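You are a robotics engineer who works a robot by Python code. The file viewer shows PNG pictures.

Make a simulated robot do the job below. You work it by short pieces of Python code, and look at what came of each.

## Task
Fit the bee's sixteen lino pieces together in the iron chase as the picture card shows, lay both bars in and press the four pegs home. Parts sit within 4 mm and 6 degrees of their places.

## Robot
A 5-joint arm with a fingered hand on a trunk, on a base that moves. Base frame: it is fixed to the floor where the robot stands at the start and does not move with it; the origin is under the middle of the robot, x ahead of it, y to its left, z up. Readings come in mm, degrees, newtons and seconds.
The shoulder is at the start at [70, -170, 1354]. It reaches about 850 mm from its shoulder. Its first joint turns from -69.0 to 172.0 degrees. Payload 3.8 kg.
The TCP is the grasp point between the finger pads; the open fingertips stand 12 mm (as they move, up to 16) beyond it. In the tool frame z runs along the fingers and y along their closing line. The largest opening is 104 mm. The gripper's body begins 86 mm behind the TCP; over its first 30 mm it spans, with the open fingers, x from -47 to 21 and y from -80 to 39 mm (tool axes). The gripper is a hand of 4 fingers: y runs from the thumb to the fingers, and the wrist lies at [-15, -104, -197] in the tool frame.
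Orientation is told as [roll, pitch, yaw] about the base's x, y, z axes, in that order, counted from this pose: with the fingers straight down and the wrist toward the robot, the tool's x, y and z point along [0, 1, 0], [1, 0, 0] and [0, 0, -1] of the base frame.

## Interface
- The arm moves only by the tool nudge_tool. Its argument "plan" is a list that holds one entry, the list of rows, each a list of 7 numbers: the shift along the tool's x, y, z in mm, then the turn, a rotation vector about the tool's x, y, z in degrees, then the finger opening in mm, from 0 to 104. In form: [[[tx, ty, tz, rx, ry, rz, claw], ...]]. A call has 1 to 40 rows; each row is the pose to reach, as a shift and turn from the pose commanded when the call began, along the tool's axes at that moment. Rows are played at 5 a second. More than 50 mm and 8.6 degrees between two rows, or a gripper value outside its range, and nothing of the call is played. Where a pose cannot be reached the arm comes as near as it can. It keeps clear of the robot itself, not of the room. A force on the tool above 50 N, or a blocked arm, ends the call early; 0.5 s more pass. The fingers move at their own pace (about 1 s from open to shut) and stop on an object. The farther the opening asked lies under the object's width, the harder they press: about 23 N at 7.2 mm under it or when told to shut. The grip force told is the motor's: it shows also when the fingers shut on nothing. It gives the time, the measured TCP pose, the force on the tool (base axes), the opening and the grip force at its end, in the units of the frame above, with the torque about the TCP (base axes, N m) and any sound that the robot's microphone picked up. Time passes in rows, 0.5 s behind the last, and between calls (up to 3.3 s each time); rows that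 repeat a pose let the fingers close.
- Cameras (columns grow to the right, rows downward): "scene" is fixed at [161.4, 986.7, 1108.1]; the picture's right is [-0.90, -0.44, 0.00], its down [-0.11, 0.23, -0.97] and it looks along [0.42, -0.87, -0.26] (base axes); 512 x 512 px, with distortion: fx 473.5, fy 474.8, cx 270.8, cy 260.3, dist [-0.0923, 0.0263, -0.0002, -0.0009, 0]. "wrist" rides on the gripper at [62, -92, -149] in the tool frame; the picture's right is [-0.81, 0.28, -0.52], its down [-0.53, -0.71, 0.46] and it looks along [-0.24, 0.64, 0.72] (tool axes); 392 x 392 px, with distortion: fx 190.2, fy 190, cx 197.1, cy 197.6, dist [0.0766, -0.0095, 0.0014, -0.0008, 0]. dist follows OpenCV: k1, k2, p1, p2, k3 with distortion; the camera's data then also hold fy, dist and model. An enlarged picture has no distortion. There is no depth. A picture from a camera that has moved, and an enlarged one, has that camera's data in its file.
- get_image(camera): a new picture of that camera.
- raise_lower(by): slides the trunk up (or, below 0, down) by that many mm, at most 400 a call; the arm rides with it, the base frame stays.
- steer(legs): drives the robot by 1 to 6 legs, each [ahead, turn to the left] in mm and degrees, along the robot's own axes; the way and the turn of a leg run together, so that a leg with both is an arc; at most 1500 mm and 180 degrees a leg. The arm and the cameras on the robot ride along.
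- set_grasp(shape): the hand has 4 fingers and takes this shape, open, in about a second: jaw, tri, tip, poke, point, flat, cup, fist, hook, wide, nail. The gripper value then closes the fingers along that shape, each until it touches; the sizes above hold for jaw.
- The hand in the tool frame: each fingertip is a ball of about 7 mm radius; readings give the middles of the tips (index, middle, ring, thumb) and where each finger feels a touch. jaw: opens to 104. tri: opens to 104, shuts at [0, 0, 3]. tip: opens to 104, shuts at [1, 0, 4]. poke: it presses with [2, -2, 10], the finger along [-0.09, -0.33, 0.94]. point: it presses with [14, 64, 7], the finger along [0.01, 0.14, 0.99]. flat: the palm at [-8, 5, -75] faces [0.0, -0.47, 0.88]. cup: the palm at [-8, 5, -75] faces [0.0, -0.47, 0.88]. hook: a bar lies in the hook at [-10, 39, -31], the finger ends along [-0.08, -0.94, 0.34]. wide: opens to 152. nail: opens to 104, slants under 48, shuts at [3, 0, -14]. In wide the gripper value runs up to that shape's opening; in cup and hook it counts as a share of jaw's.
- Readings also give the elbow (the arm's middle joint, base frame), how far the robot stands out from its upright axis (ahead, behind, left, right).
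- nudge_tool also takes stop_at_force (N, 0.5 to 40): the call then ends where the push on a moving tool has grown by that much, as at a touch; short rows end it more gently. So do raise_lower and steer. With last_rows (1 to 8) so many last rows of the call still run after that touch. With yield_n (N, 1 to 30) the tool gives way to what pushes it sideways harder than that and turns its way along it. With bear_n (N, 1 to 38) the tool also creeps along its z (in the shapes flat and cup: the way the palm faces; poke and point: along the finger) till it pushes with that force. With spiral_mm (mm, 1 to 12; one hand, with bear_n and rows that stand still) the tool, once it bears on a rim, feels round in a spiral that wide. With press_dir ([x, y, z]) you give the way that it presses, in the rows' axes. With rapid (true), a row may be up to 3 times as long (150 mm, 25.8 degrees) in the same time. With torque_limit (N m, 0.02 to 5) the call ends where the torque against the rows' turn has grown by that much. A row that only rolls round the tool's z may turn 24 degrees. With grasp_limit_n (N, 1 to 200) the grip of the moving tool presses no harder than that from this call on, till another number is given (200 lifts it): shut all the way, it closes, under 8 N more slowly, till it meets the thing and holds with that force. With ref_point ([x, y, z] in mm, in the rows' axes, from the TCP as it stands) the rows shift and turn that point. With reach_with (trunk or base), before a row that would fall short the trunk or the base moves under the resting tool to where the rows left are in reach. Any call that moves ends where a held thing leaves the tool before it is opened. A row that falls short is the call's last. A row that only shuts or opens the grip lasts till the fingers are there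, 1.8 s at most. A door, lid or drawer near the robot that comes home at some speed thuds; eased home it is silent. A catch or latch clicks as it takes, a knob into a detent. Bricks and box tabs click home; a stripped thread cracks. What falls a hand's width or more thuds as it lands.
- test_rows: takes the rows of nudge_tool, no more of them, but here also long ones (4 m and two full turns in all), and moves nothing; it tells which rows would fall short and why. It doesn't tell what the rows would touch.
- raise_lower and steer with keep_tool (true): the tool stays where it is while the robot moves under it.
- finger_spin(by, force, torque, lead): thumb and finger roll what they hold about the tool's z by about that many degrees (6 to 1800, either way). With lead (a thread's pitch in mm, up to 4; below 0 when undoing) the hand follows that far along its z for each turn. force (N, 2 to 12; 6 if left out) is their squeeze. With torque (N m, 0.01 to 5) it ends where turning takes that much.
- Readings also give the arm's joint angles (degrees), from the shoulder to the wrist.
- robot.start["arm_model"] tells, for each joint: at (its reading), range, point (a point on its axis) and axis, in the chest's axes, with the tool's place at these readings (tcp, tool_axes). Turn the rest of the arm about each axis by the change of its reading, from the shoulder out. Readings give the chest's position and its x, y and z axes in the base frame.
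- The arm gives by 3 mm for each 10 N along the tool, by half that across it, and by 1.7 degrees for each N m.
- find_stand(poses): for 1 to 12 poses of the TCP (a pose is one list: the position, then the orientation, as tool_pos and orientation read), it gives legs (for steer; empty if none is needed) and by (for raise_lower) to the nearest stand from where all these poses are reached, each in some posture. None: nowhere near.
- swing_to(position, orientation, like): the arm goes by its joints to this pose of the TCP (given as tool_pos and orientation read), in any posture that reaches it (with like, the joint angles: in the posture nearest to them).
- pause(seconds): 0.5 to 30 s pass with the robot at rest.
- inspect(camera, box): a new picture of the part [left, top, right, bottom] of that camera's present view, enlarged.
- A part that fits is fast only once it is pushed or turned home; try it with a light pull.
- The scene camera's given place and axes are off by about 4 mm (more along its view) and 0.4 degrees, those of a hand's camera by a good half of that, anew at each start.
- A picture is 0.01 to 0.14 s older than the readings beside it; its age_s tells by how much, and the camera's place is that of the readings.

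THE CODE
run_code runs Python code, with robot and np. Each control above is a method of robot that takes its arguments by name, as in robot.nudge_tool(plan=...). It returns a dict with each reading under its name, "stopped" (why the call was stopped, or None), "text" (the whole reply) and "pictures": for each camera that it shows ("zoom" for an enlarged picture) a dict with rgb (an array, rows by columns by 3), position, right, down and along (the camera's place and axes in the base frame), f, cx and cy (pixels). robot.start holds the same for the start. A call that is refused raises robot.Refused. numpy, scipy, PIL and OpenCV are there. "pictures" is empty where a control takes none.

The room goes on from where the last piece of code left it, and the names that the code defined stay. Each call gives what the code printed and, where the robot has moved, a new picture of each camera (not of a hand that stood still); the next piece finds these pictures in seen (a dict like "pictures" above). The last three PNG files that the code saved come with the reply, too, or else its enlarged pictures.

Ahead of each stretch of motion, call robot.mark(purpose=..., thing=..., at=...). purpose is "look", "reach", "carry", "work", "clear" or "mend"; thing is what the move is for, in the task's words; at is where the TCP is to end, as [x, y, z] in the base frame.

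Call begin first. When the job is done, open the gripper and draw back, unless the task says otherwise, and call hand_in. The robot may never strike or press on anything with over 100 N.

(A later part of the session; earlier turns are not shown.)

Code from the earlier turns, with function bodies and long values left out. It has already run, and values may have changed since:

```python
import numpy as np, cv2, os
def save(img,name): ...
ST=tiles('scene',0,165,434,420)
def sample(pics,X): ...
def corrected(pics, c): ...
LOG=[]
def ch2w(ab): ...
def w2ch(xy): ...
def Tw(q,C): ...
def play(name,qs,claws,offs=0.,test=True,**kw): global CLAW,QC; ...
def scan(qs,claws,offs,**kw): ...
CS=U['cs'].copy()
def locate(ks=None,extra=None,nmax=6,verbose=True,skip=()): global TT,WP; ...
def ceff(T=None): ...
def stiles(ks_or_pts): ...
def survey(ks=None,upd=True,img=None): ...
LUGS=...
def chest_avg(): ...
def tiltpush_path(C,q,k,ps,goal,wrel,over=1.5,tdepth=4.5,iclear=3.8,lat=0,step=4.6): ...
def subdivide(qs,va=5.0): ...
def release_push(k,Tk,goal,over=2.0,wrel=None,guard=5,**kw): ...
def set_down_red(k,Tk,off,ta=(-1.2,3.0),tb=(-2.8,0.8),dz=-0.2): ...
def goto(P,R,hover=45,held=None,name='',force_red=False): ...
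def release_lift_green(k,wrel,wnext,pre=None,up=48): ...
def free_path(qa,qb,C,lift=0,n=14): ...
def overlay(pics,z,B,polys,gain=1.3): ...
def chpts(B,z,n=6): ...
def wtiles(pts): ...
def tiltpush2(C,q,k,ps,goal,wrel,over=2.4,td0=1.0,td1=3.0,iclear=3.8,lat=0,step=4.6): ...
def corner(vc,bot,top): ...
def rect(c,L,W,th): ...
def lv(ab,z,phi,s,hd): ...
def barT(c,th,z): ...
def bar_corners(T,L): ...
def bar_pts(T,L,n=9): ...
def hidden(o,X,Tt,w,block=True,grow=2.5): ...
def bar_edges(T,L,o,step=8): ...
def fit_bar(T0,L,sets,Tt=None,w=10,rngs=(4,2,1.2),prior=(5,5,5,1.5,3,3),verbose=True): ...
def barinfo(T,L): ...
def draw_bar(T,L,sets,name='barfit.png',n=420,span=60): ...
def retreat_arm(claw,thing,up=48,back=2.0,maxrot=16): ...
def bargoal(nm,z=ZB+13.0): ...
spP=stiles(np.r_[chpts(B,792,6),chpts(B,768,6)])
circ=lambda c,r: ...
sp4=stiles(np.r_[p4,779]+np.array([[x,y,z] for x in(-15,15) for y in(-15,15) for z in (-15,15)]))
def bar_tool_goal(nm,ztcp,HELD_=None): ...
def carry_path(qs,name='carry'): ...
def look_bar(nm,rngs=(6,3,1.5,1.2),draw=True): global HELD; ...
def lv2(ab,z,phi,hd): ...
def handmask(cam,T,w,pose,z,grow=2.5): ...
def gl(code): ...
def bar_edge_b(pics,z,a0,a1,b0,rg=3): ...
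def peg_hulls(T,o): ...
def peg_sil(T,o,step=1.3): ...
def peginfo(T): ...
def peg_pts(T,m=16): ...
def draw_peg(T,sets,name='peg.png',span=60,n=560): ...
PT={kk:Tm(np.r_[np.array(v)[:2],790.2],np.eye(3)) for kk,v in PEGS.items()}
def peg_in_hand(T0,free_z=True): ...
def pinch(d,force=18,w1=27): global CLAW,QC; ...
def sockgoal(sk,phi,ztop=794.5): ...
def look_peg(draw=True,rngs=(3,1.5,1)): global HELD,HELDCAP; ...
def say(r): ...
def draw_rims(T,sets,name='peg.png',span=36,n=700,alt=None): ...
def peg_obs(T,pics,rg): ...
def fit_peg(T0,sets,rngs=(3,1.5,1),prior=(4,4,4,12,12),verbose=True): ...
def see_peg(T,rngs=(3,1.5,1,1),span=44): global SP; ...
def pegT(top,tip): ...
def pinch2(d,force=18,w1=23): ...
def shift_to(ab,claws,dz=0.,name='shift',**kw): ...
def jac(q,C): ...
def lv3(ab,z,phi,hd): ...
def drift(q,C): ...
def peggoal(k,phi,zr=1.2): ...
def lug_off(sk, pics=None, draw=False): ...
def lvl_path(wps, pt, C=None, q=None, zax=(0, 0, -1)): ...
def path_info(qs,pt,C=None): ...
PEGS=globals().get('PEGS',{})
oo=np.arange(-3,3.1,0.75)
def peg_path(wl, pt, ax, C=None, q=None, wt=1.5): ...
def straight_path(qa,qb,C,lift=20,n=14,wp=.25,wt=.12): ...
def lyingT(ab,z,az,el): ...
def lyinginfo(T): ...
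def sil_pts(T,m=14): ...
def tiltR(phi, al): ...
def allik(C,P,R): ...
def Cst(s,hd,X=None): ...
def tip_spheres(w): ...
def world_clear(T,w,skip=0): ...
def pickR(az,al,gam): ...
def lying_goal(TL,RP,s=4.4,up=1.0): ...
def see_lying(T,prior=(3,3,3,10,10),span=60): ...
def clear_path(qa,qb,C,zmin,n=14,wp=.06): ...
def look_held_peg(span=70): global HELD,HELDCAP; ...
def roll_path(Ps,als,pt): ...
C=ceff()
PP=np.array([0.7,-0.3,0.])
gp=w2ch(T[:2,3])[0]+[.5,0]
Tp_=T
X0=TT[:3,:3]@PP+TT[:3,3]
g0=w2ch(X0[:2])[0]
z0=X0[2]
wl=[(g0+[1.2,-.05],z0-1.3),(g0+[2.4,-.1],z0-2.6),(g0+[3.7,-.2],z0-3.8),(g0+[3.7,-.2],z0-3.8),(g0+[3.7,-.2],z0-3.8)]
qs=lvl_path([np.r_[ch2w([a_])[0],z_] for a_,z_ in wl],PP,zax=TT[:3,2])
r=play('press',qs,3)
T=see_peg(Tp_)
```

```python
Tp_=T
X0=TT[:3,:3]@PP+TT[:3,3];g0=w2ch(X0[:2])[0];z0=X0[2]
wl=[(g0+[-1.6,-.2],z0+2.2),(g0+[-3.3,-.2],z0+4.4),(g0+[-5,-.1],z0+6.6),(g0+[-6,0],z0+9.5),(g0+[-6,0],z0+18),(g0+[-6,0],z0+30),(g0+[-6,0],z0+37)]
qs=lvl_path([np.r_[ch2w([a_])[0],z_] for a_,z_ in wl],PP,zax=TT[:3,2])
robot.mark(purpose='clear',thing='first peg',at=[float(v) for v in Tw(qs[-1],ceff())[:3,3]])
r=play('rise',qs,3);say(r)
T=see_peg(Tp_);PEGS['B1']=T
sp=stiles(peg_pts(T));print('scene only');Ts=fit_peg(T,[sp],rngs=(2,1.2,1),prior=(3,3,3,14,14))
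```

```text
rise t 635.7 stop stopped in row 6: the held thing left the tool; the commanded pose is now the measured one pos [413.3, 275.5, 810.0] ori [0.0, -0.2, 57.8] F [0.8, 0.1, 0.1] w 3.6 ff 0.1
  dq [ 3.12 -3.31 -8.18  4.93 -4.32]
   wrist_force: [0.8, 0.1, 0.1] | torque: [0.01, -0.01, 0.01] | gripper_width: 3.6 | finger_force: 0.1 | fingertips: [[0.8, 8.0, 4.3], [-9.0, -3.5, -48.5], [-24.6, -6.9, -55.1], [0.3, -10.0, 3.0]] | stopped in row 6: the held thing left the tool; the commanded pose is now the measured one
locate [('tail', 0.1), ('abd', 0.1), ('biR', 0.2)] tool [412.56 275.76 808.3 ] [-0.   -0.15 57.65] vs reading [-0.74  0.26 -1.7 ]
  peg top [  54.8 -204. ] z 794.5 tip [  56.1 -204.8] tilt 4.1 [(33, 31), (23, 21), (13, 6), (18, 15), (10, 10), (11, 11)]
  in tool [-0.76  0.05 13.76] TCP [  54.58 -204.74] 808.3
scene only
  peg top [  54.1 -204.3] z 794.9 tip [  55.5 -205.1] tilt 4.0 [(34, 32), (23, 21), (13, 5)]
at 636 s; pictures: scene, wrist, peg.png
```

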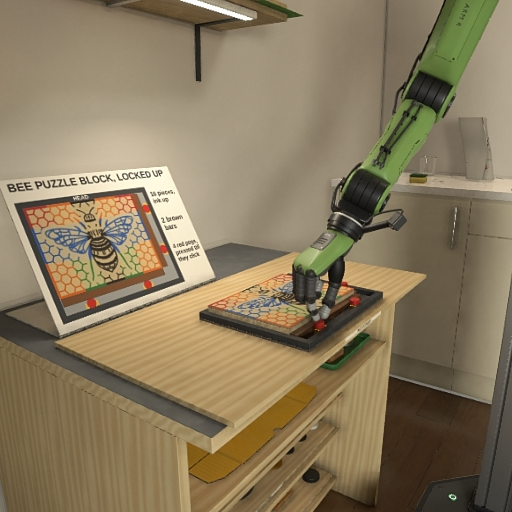

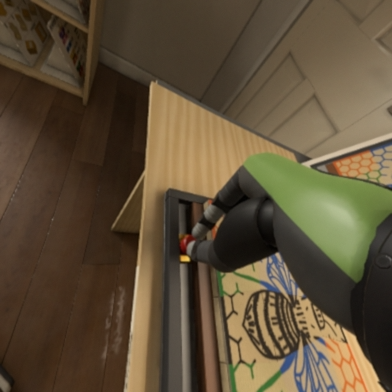

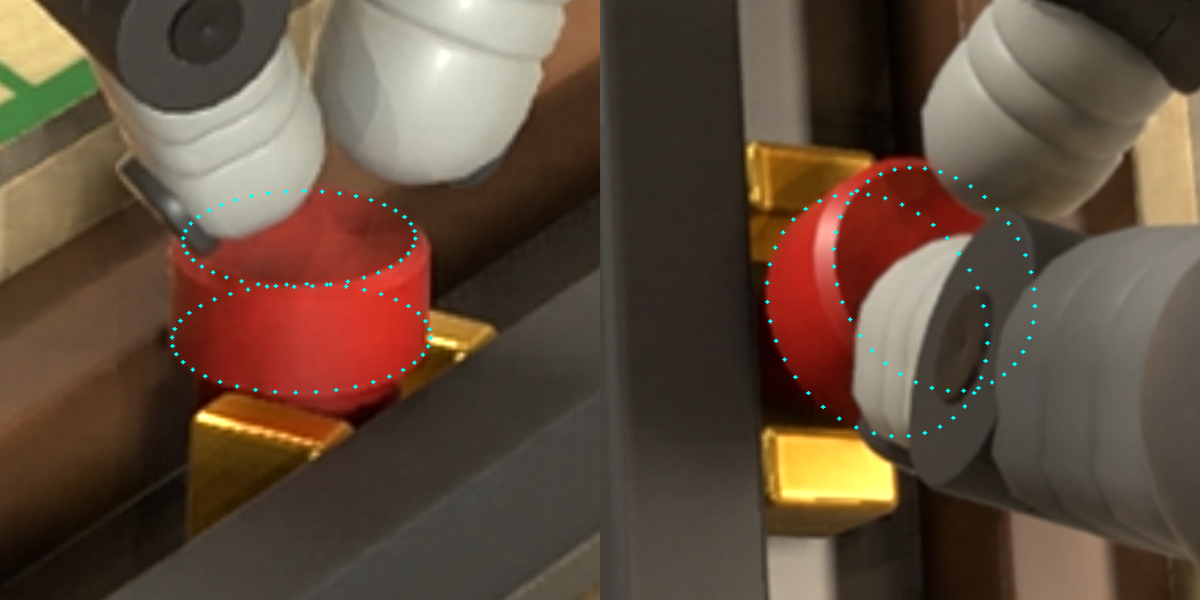

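```python
Tp_=T
X0=TT[:3,:3]@PP+TT[:3,3]
qs=lvl_path([X0+[0,0,z] for z in (4,14,32,55,78,94,100)],PP,zax=TT[:3,2]);path_info(qs,PP);print(qs[-1].round())
cl=[3,3,20,45,70,90,90];s_=scan(qs,cl,oo);print(s_)
assert s_[4]==0
robot.mark(purpose='clear',thing='the chase',at=[float(v) for v in Tw(qs[-1],ceff())[:3,3]])
r=play('clear',qs,cl);say(r)
T=see_peg(Tp_);PEGS['B1']=T
sp=stiles(peg_pts(T));print('scene only');Ts=fit_peg(T,[sp],rngs=(2,1.2,1),prior=(3,3,3,14,14))
```

```text
[  54.6 -205.5] 812.3 [-0.  -0.1 57.6]
    [  54.6 -205.5] 822.3 [-0.  -0.1 57.5]
    [  54.6 -205.5] 840.3 [-0.  -0.1 57.3]
    [  54.6 -205.5] 863.3 [-0.  -0.1 57. ]
    [  54.6 -205.5] 886.3 [ 0.  -0.1 56.6]
    [  54.6 -205.5] 902.3 [ 0.  -0.1 56.2]
    [  54.6 -205.5] 908.3 [ 0.  -0.1 56.1]
[-37.  40. 107. -41.  58.]
[0, 0, 0, 0, 0, 0, 0, 0, 0]
clear t 637.6 stop None pos [413.2, 276.8, 909.8] ori [0.0, -0.3, 56.1] F [-0.2, 0.1, 0.1] w 91.4 ff 0.1
  dq [ 0.19 -0.15  0.23 -0.26 -0.16]
   wrist_force: [-0.2, 0.1, 0.1] | torque: [-0.02, 0.03, -0.01] | gripper_width: 91.4 | finger_force: 0.1 | fingertips: [[0.4, 51.7, 3.6], [-8.9, -3.4, -48.6], [-24.6, -6.9, -55.1], [-1.0, -53.3, 2.5]]
locate [('tail', 0.1), ('grR', 0.2), ('orBL', 0.3), ('abd', 0.1)] tool [411.84 277.12 909.03] [ 0.05 -0.1  56.12] vs reading [-1.36  0.32 -0.77]
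  peg top [  54.8 -204.1] z 794.6 tip [  56.6 -204.2] tilt 4.6 [(46, 44), (18, 18), (10, 9), (40, 36), (8, 8), (10, 10)]
  in tool [ -2.14  -0.87 114.46] TCP [  53.34 -205.66] 909.0
scene only
  peg top [  54.3 -204.4] z 794.8 tip [  56.  -204.3] tilt 4.6 [(46, 45), (20, 20), (10, 9)]
at 638 s; pictures: scene, wrist, peg.png
```

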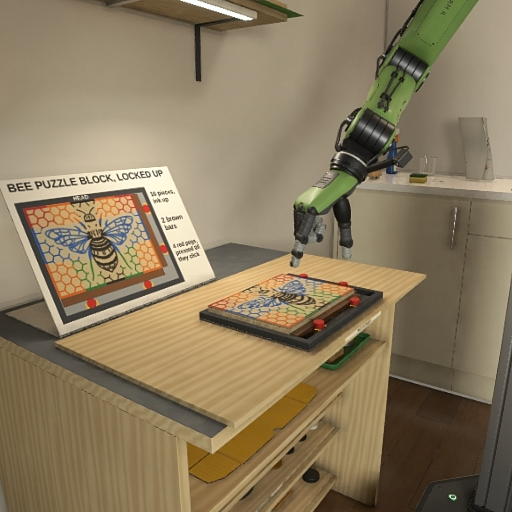

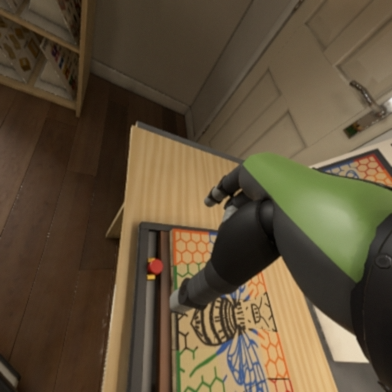

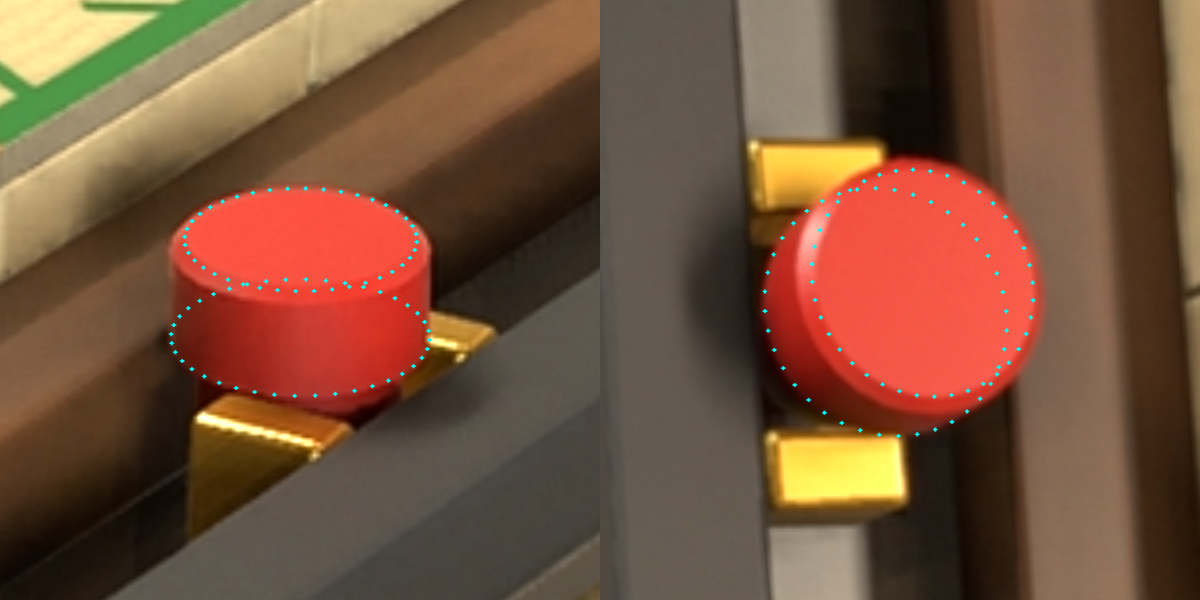

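```python
cands={}
for n_,v in list(globals().items()):
    if isinstance(v,list) and len(v) and isinstance(v[0],dict) and 'rgb' in v[0] and 'position' in v[0]:
        cands[n_]=v;print(n_,len(v),np.round(v[0]['position']))
print({k_:peginfo(v) for k_,v in PT.items()})
B=(30,82,-231,-179,12)
locate();pics=wtiles(chpts(B,784.3,5))
th=np.linspace(0,2*np.pi,60)
c=w2ch(PEGS['B1'][:2,3])[0]
im1=overlay(pics,784.3,B,LUGS[:2]);im2=overlay(pics,794.6,B,[c+8.5*np.c_[np.cos(th),np.sin(th)]])
save(np.concatenate([im1,im2],1),'ov.png')
```

```text
ST 24 [ 161.  987. 1108.]
WT 24 [ 315. -197. 1178.]
sp 1 [ 161.  991. 1106.]
pics 8 [ 535.   51. 1021.]
TV 4 [ 641.  281. 1061.]
WP 8 [ 307.  240. 1057.]
wp_ 11 [577. 278. 967.]
wpP 6 [577. 278. 967.]
spP 4 [ 161.  991. 1106.]
sp4 2 [ 161.  991. 1106.]
wv 8 [325. 289. 953.]
SP 1 [ 161.  991. 1106.]
{'peg1': 'top [211.8  43.2] z 790.7 tip [211.8  43.2] tilt 0.0', 'peg2': 'top [256.6  47. ] z 790.7 tip [256.6  47. ] tilt 0.0', 'peg3': 'top [350.2 -89.4] z 791.3 tip [350.2 -89.4] tilt 0.0', 'peg4': 'top [-187.7 -199.9] z 789.8 tip [-187.7 -199.9] tilt 0.0'}
locate [('tail', 0.1), ('grR', 0.2), ('orBL', 0.3), ('abd', 0.1)] tool [411.84 277.12 909.03] [ 0.05 -0.1  56.12] vs reading [-1.36  0.32 -0.77]
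at 638 s; pictures: ov.png
```

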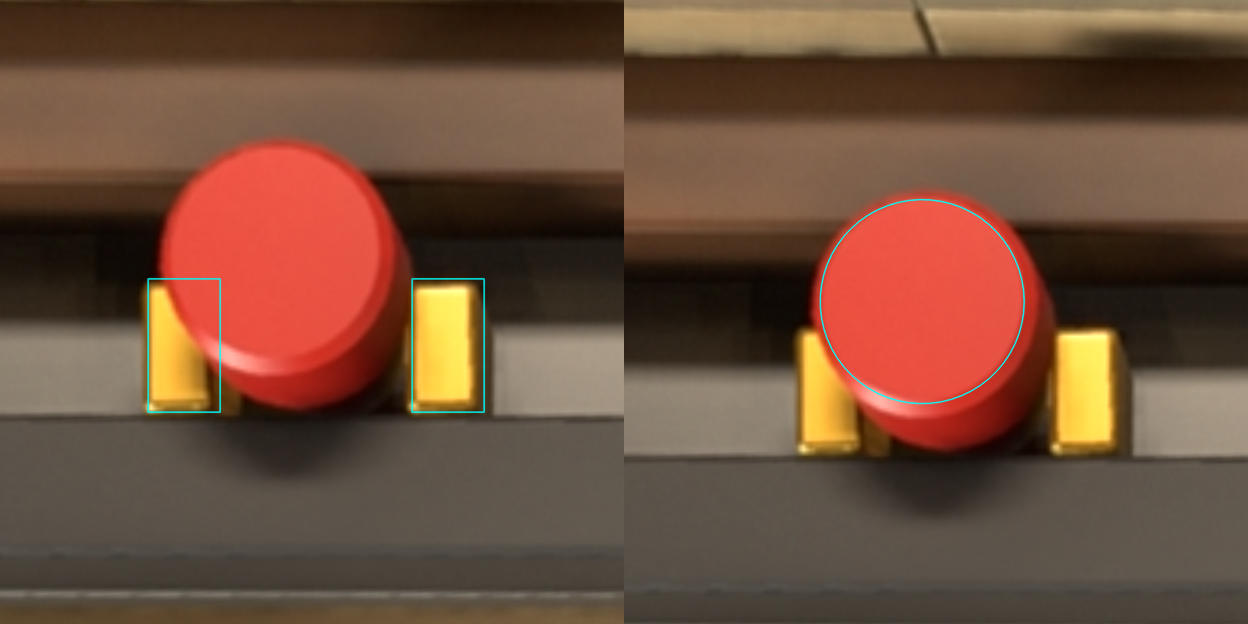

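```python
ST2=corrected(ST,CS)
P_={'p1':(213.4,47),'p2':(256.6,47),'p3':(299.6,46.9),'p4':(-187.7,-199.9)}
for nm,pics in (('spP',spP),('sp4',sp4),('ST',ST2)):
    for kk,ab in P_.items():
        T0=pegT([ab[0],ab[1],790.5],ab)
        try:
            if (sample(pics,T0[:3,3][None]).sum())<1: continue
            print(nm,kk,end=' ');fit_peg(T0,[pics],rngs=(3,2,1.2,1),prior=(3,3,3,14,14))
        except Exception as e: print('err',e)
print('now, several fresh pictures')
for j in range(4):
    T0=PEGS['B1'].copy();T0[:3,3]+=np.random.randn(3)*.3
    sp=stiles(peg_pts(T0,m=16+3*j));fit_peg(T0,[sp],rngs=(2,1.2,1),prior=(3,3,3,14,14))
```

```text
spP p1   peg top [213.   46.5] z 790.9 tip [213.3  46.7] tilt 1.0 [(60, 58), (22, 22), (12, 12)]
spP p2   peg top [256.2  46.5] z 790.9 tip [256.4  46.7] tilt 0.8 [(57, 57), (22, 22), (12, 11)]
spP p3   peg top [299.2  46.4] z 790.9 tip [299.4  46.6] tilt 0.7 [(65, 60), (22, 22), (16, 13)]
sp4 p4   peg top [-187.8 -199.9] z 790.7 tip [-189.5 -201.3] tilt 5.8 [(80, 75), (23, 16), (0, 0)]
ST p1   peg top [213.   46.5] z 791.0 tip [213.4  46.9] tilt 1.3 [(71, 70), (21, 21), (14, 14)]
ST p2   peg top [256.2  46.6] z 790.9 tip [256.6  46.9] tilt 1.3 [(68, 66), (21, 21), (15, 15)]
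ST p3   peg top [299.2  46.4] z 790.9 tip [299.5  46.7] tilt 1.3 [(69, 68), (19, 19), (14, 14)]
ST p4   peg top [-187.8 -199.9] z 790.6 tip [-189.5 -201.3] tilt 5.8 [(80, 75), (23, 16), (0, 0)]
now, several fresh pictures
  peg top [  54.  -204.5] z 795.0 tip [  55.8 -204.4] tilt 4.7 [(46, 44), (19, 19), (11, 10)]
  peg top [  54.4 -204.3] z 794.8 tip [  56.2 -204.2] tilt 4.7 [(46, 45), (20, 20), (10, 9)]
  peg top [  54.2 -204.4] z 794.8 tip [  56.  -204.3] tilt 4.7 [(45, 44), (18, 18), (10, 9)]
  peg top [  54.2 -204.4] z 794.8 tip [  56.  -204.3] tilt 4.7 [(46, 45), (18, 18), (10, 9)]
at 638 s; pictures: 5297_zoom.png, 5299_zoom.png, 5301_zoom.png
```

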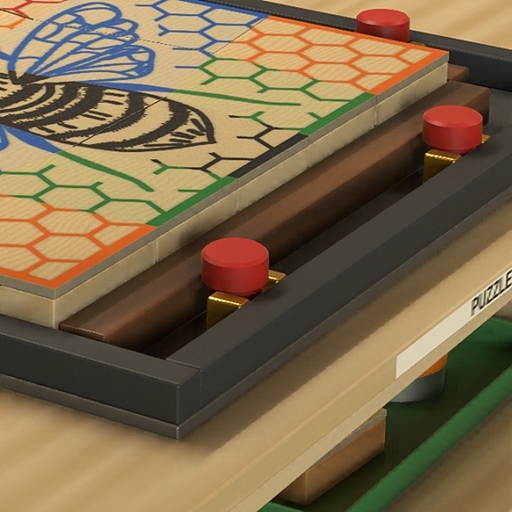

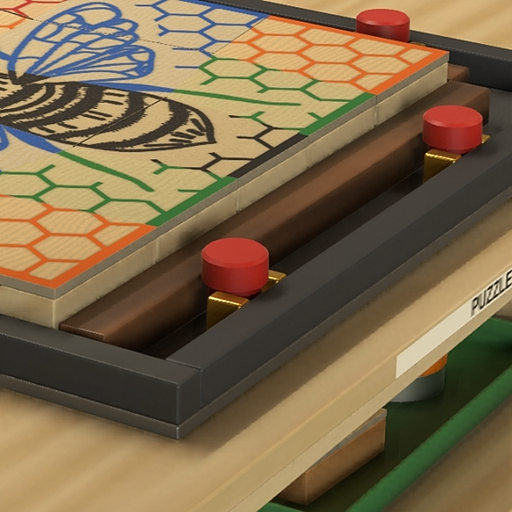

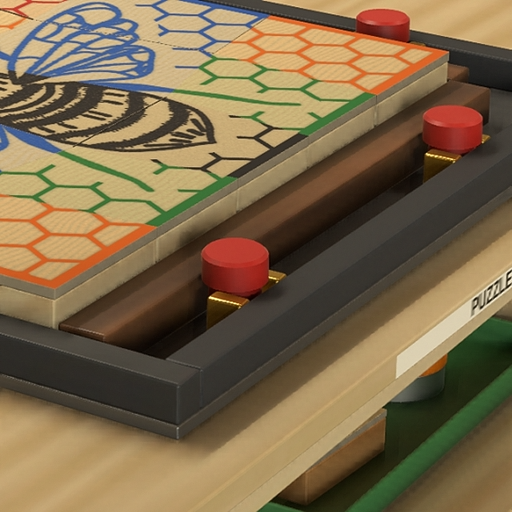

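```python
survey(img='final.png')
for sk_ in ('B2','R1','R2'):
    T0=PEGS[sk_];print(sk_,end='');fit_peg(T0,[stiles(peg_pts(T0))],rngs=(2,1.2,1),prior=(1,1,1,14,14))
print([ (n_,r_['t'],[l for l in r_['text'].split('\n') if 'heard' in l]) for n_,r_ in LOG if 'heard' in r_['text']])
im=robot.inspect(camera='scene',box=[0,160,220,380])['pictures']['zoom']['rgb'];save(im,'card.png')
```

```text
survey redL(-0.6,0.2,-0.2|0.99) boL(-0.7,0.3,-0.1|0.99) orTL(-1.1,0.0,-0.1|0.99) biL(-1.1,0.2,-0.1|0.99) head(-1.6,-0.1,-0.1|0.99) orTR(-2.0,-0.4,-0.2|0.98) thor(-1.2,0.2,-0.3|1.00) abd(-1.4,0.4,-0.3|0.99) redR(-1.1,-0.5,0.1|0.98) biR(-1.7,-0.1,-0.2|0.97) boR(-1.7,-0.1,-0.1|0.97) orBL(-0.6,0.3,-0.3|0.99) grL(-1.1,0.1,-0.3|0.99) tail(-1.5,-0.1,-0.2|1.00) grR(-1.9,-0.0,-0.3|0.97) orBR(-2.4,-0.4,-0.1|0.99)
B2  peg top [ 195.4 -206.2] z 794.6 tip [ 196.3 -206.4] tilt 2.5 [(47, 47), (19, 19), (16, 15)]
R1  peg top [276.8 -41.7] z 794.6 tip [277.2 -41.8] tilt 1.2 [(39, 35), (22, 22), (0, 0)]
R2  peg top [ 277.3 -141.4] z 794.6 tip [ 277.2 -141.9] tilt 1.6 [(38, 37), (19, 19), (0, 0)]
[('trunk -20.0', 470.0, ['heard: snap']), ('right', 478.3, ['heard: pop']), ('press', 509.4, ['heard: snap']), ('push', 539.4, ['heard: snap']), ('press', 563.9, ['heard: snap']), ('press', 610.2, ['heard: snap'])]
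at 638 s; pictures: final.png, card.png
```

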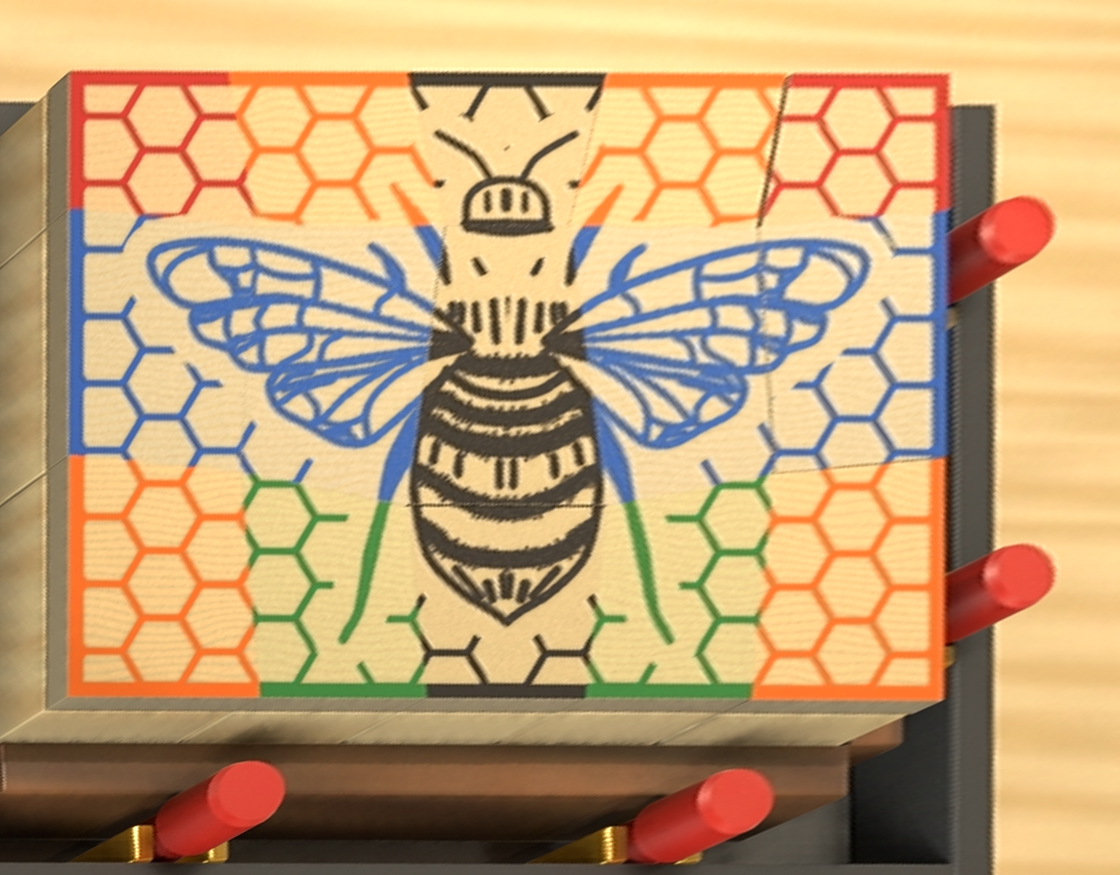

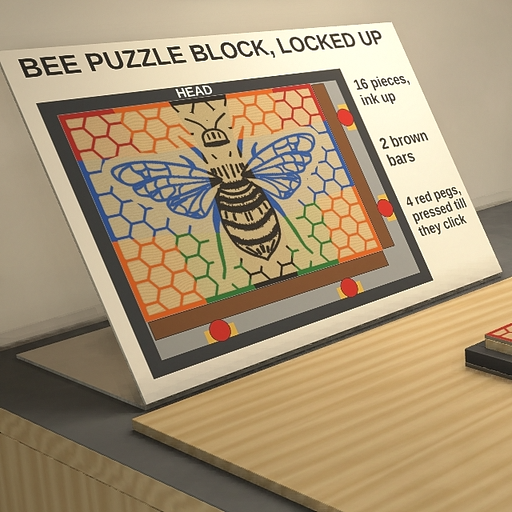

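Request:
hand_in()

```text
Handed in.
```

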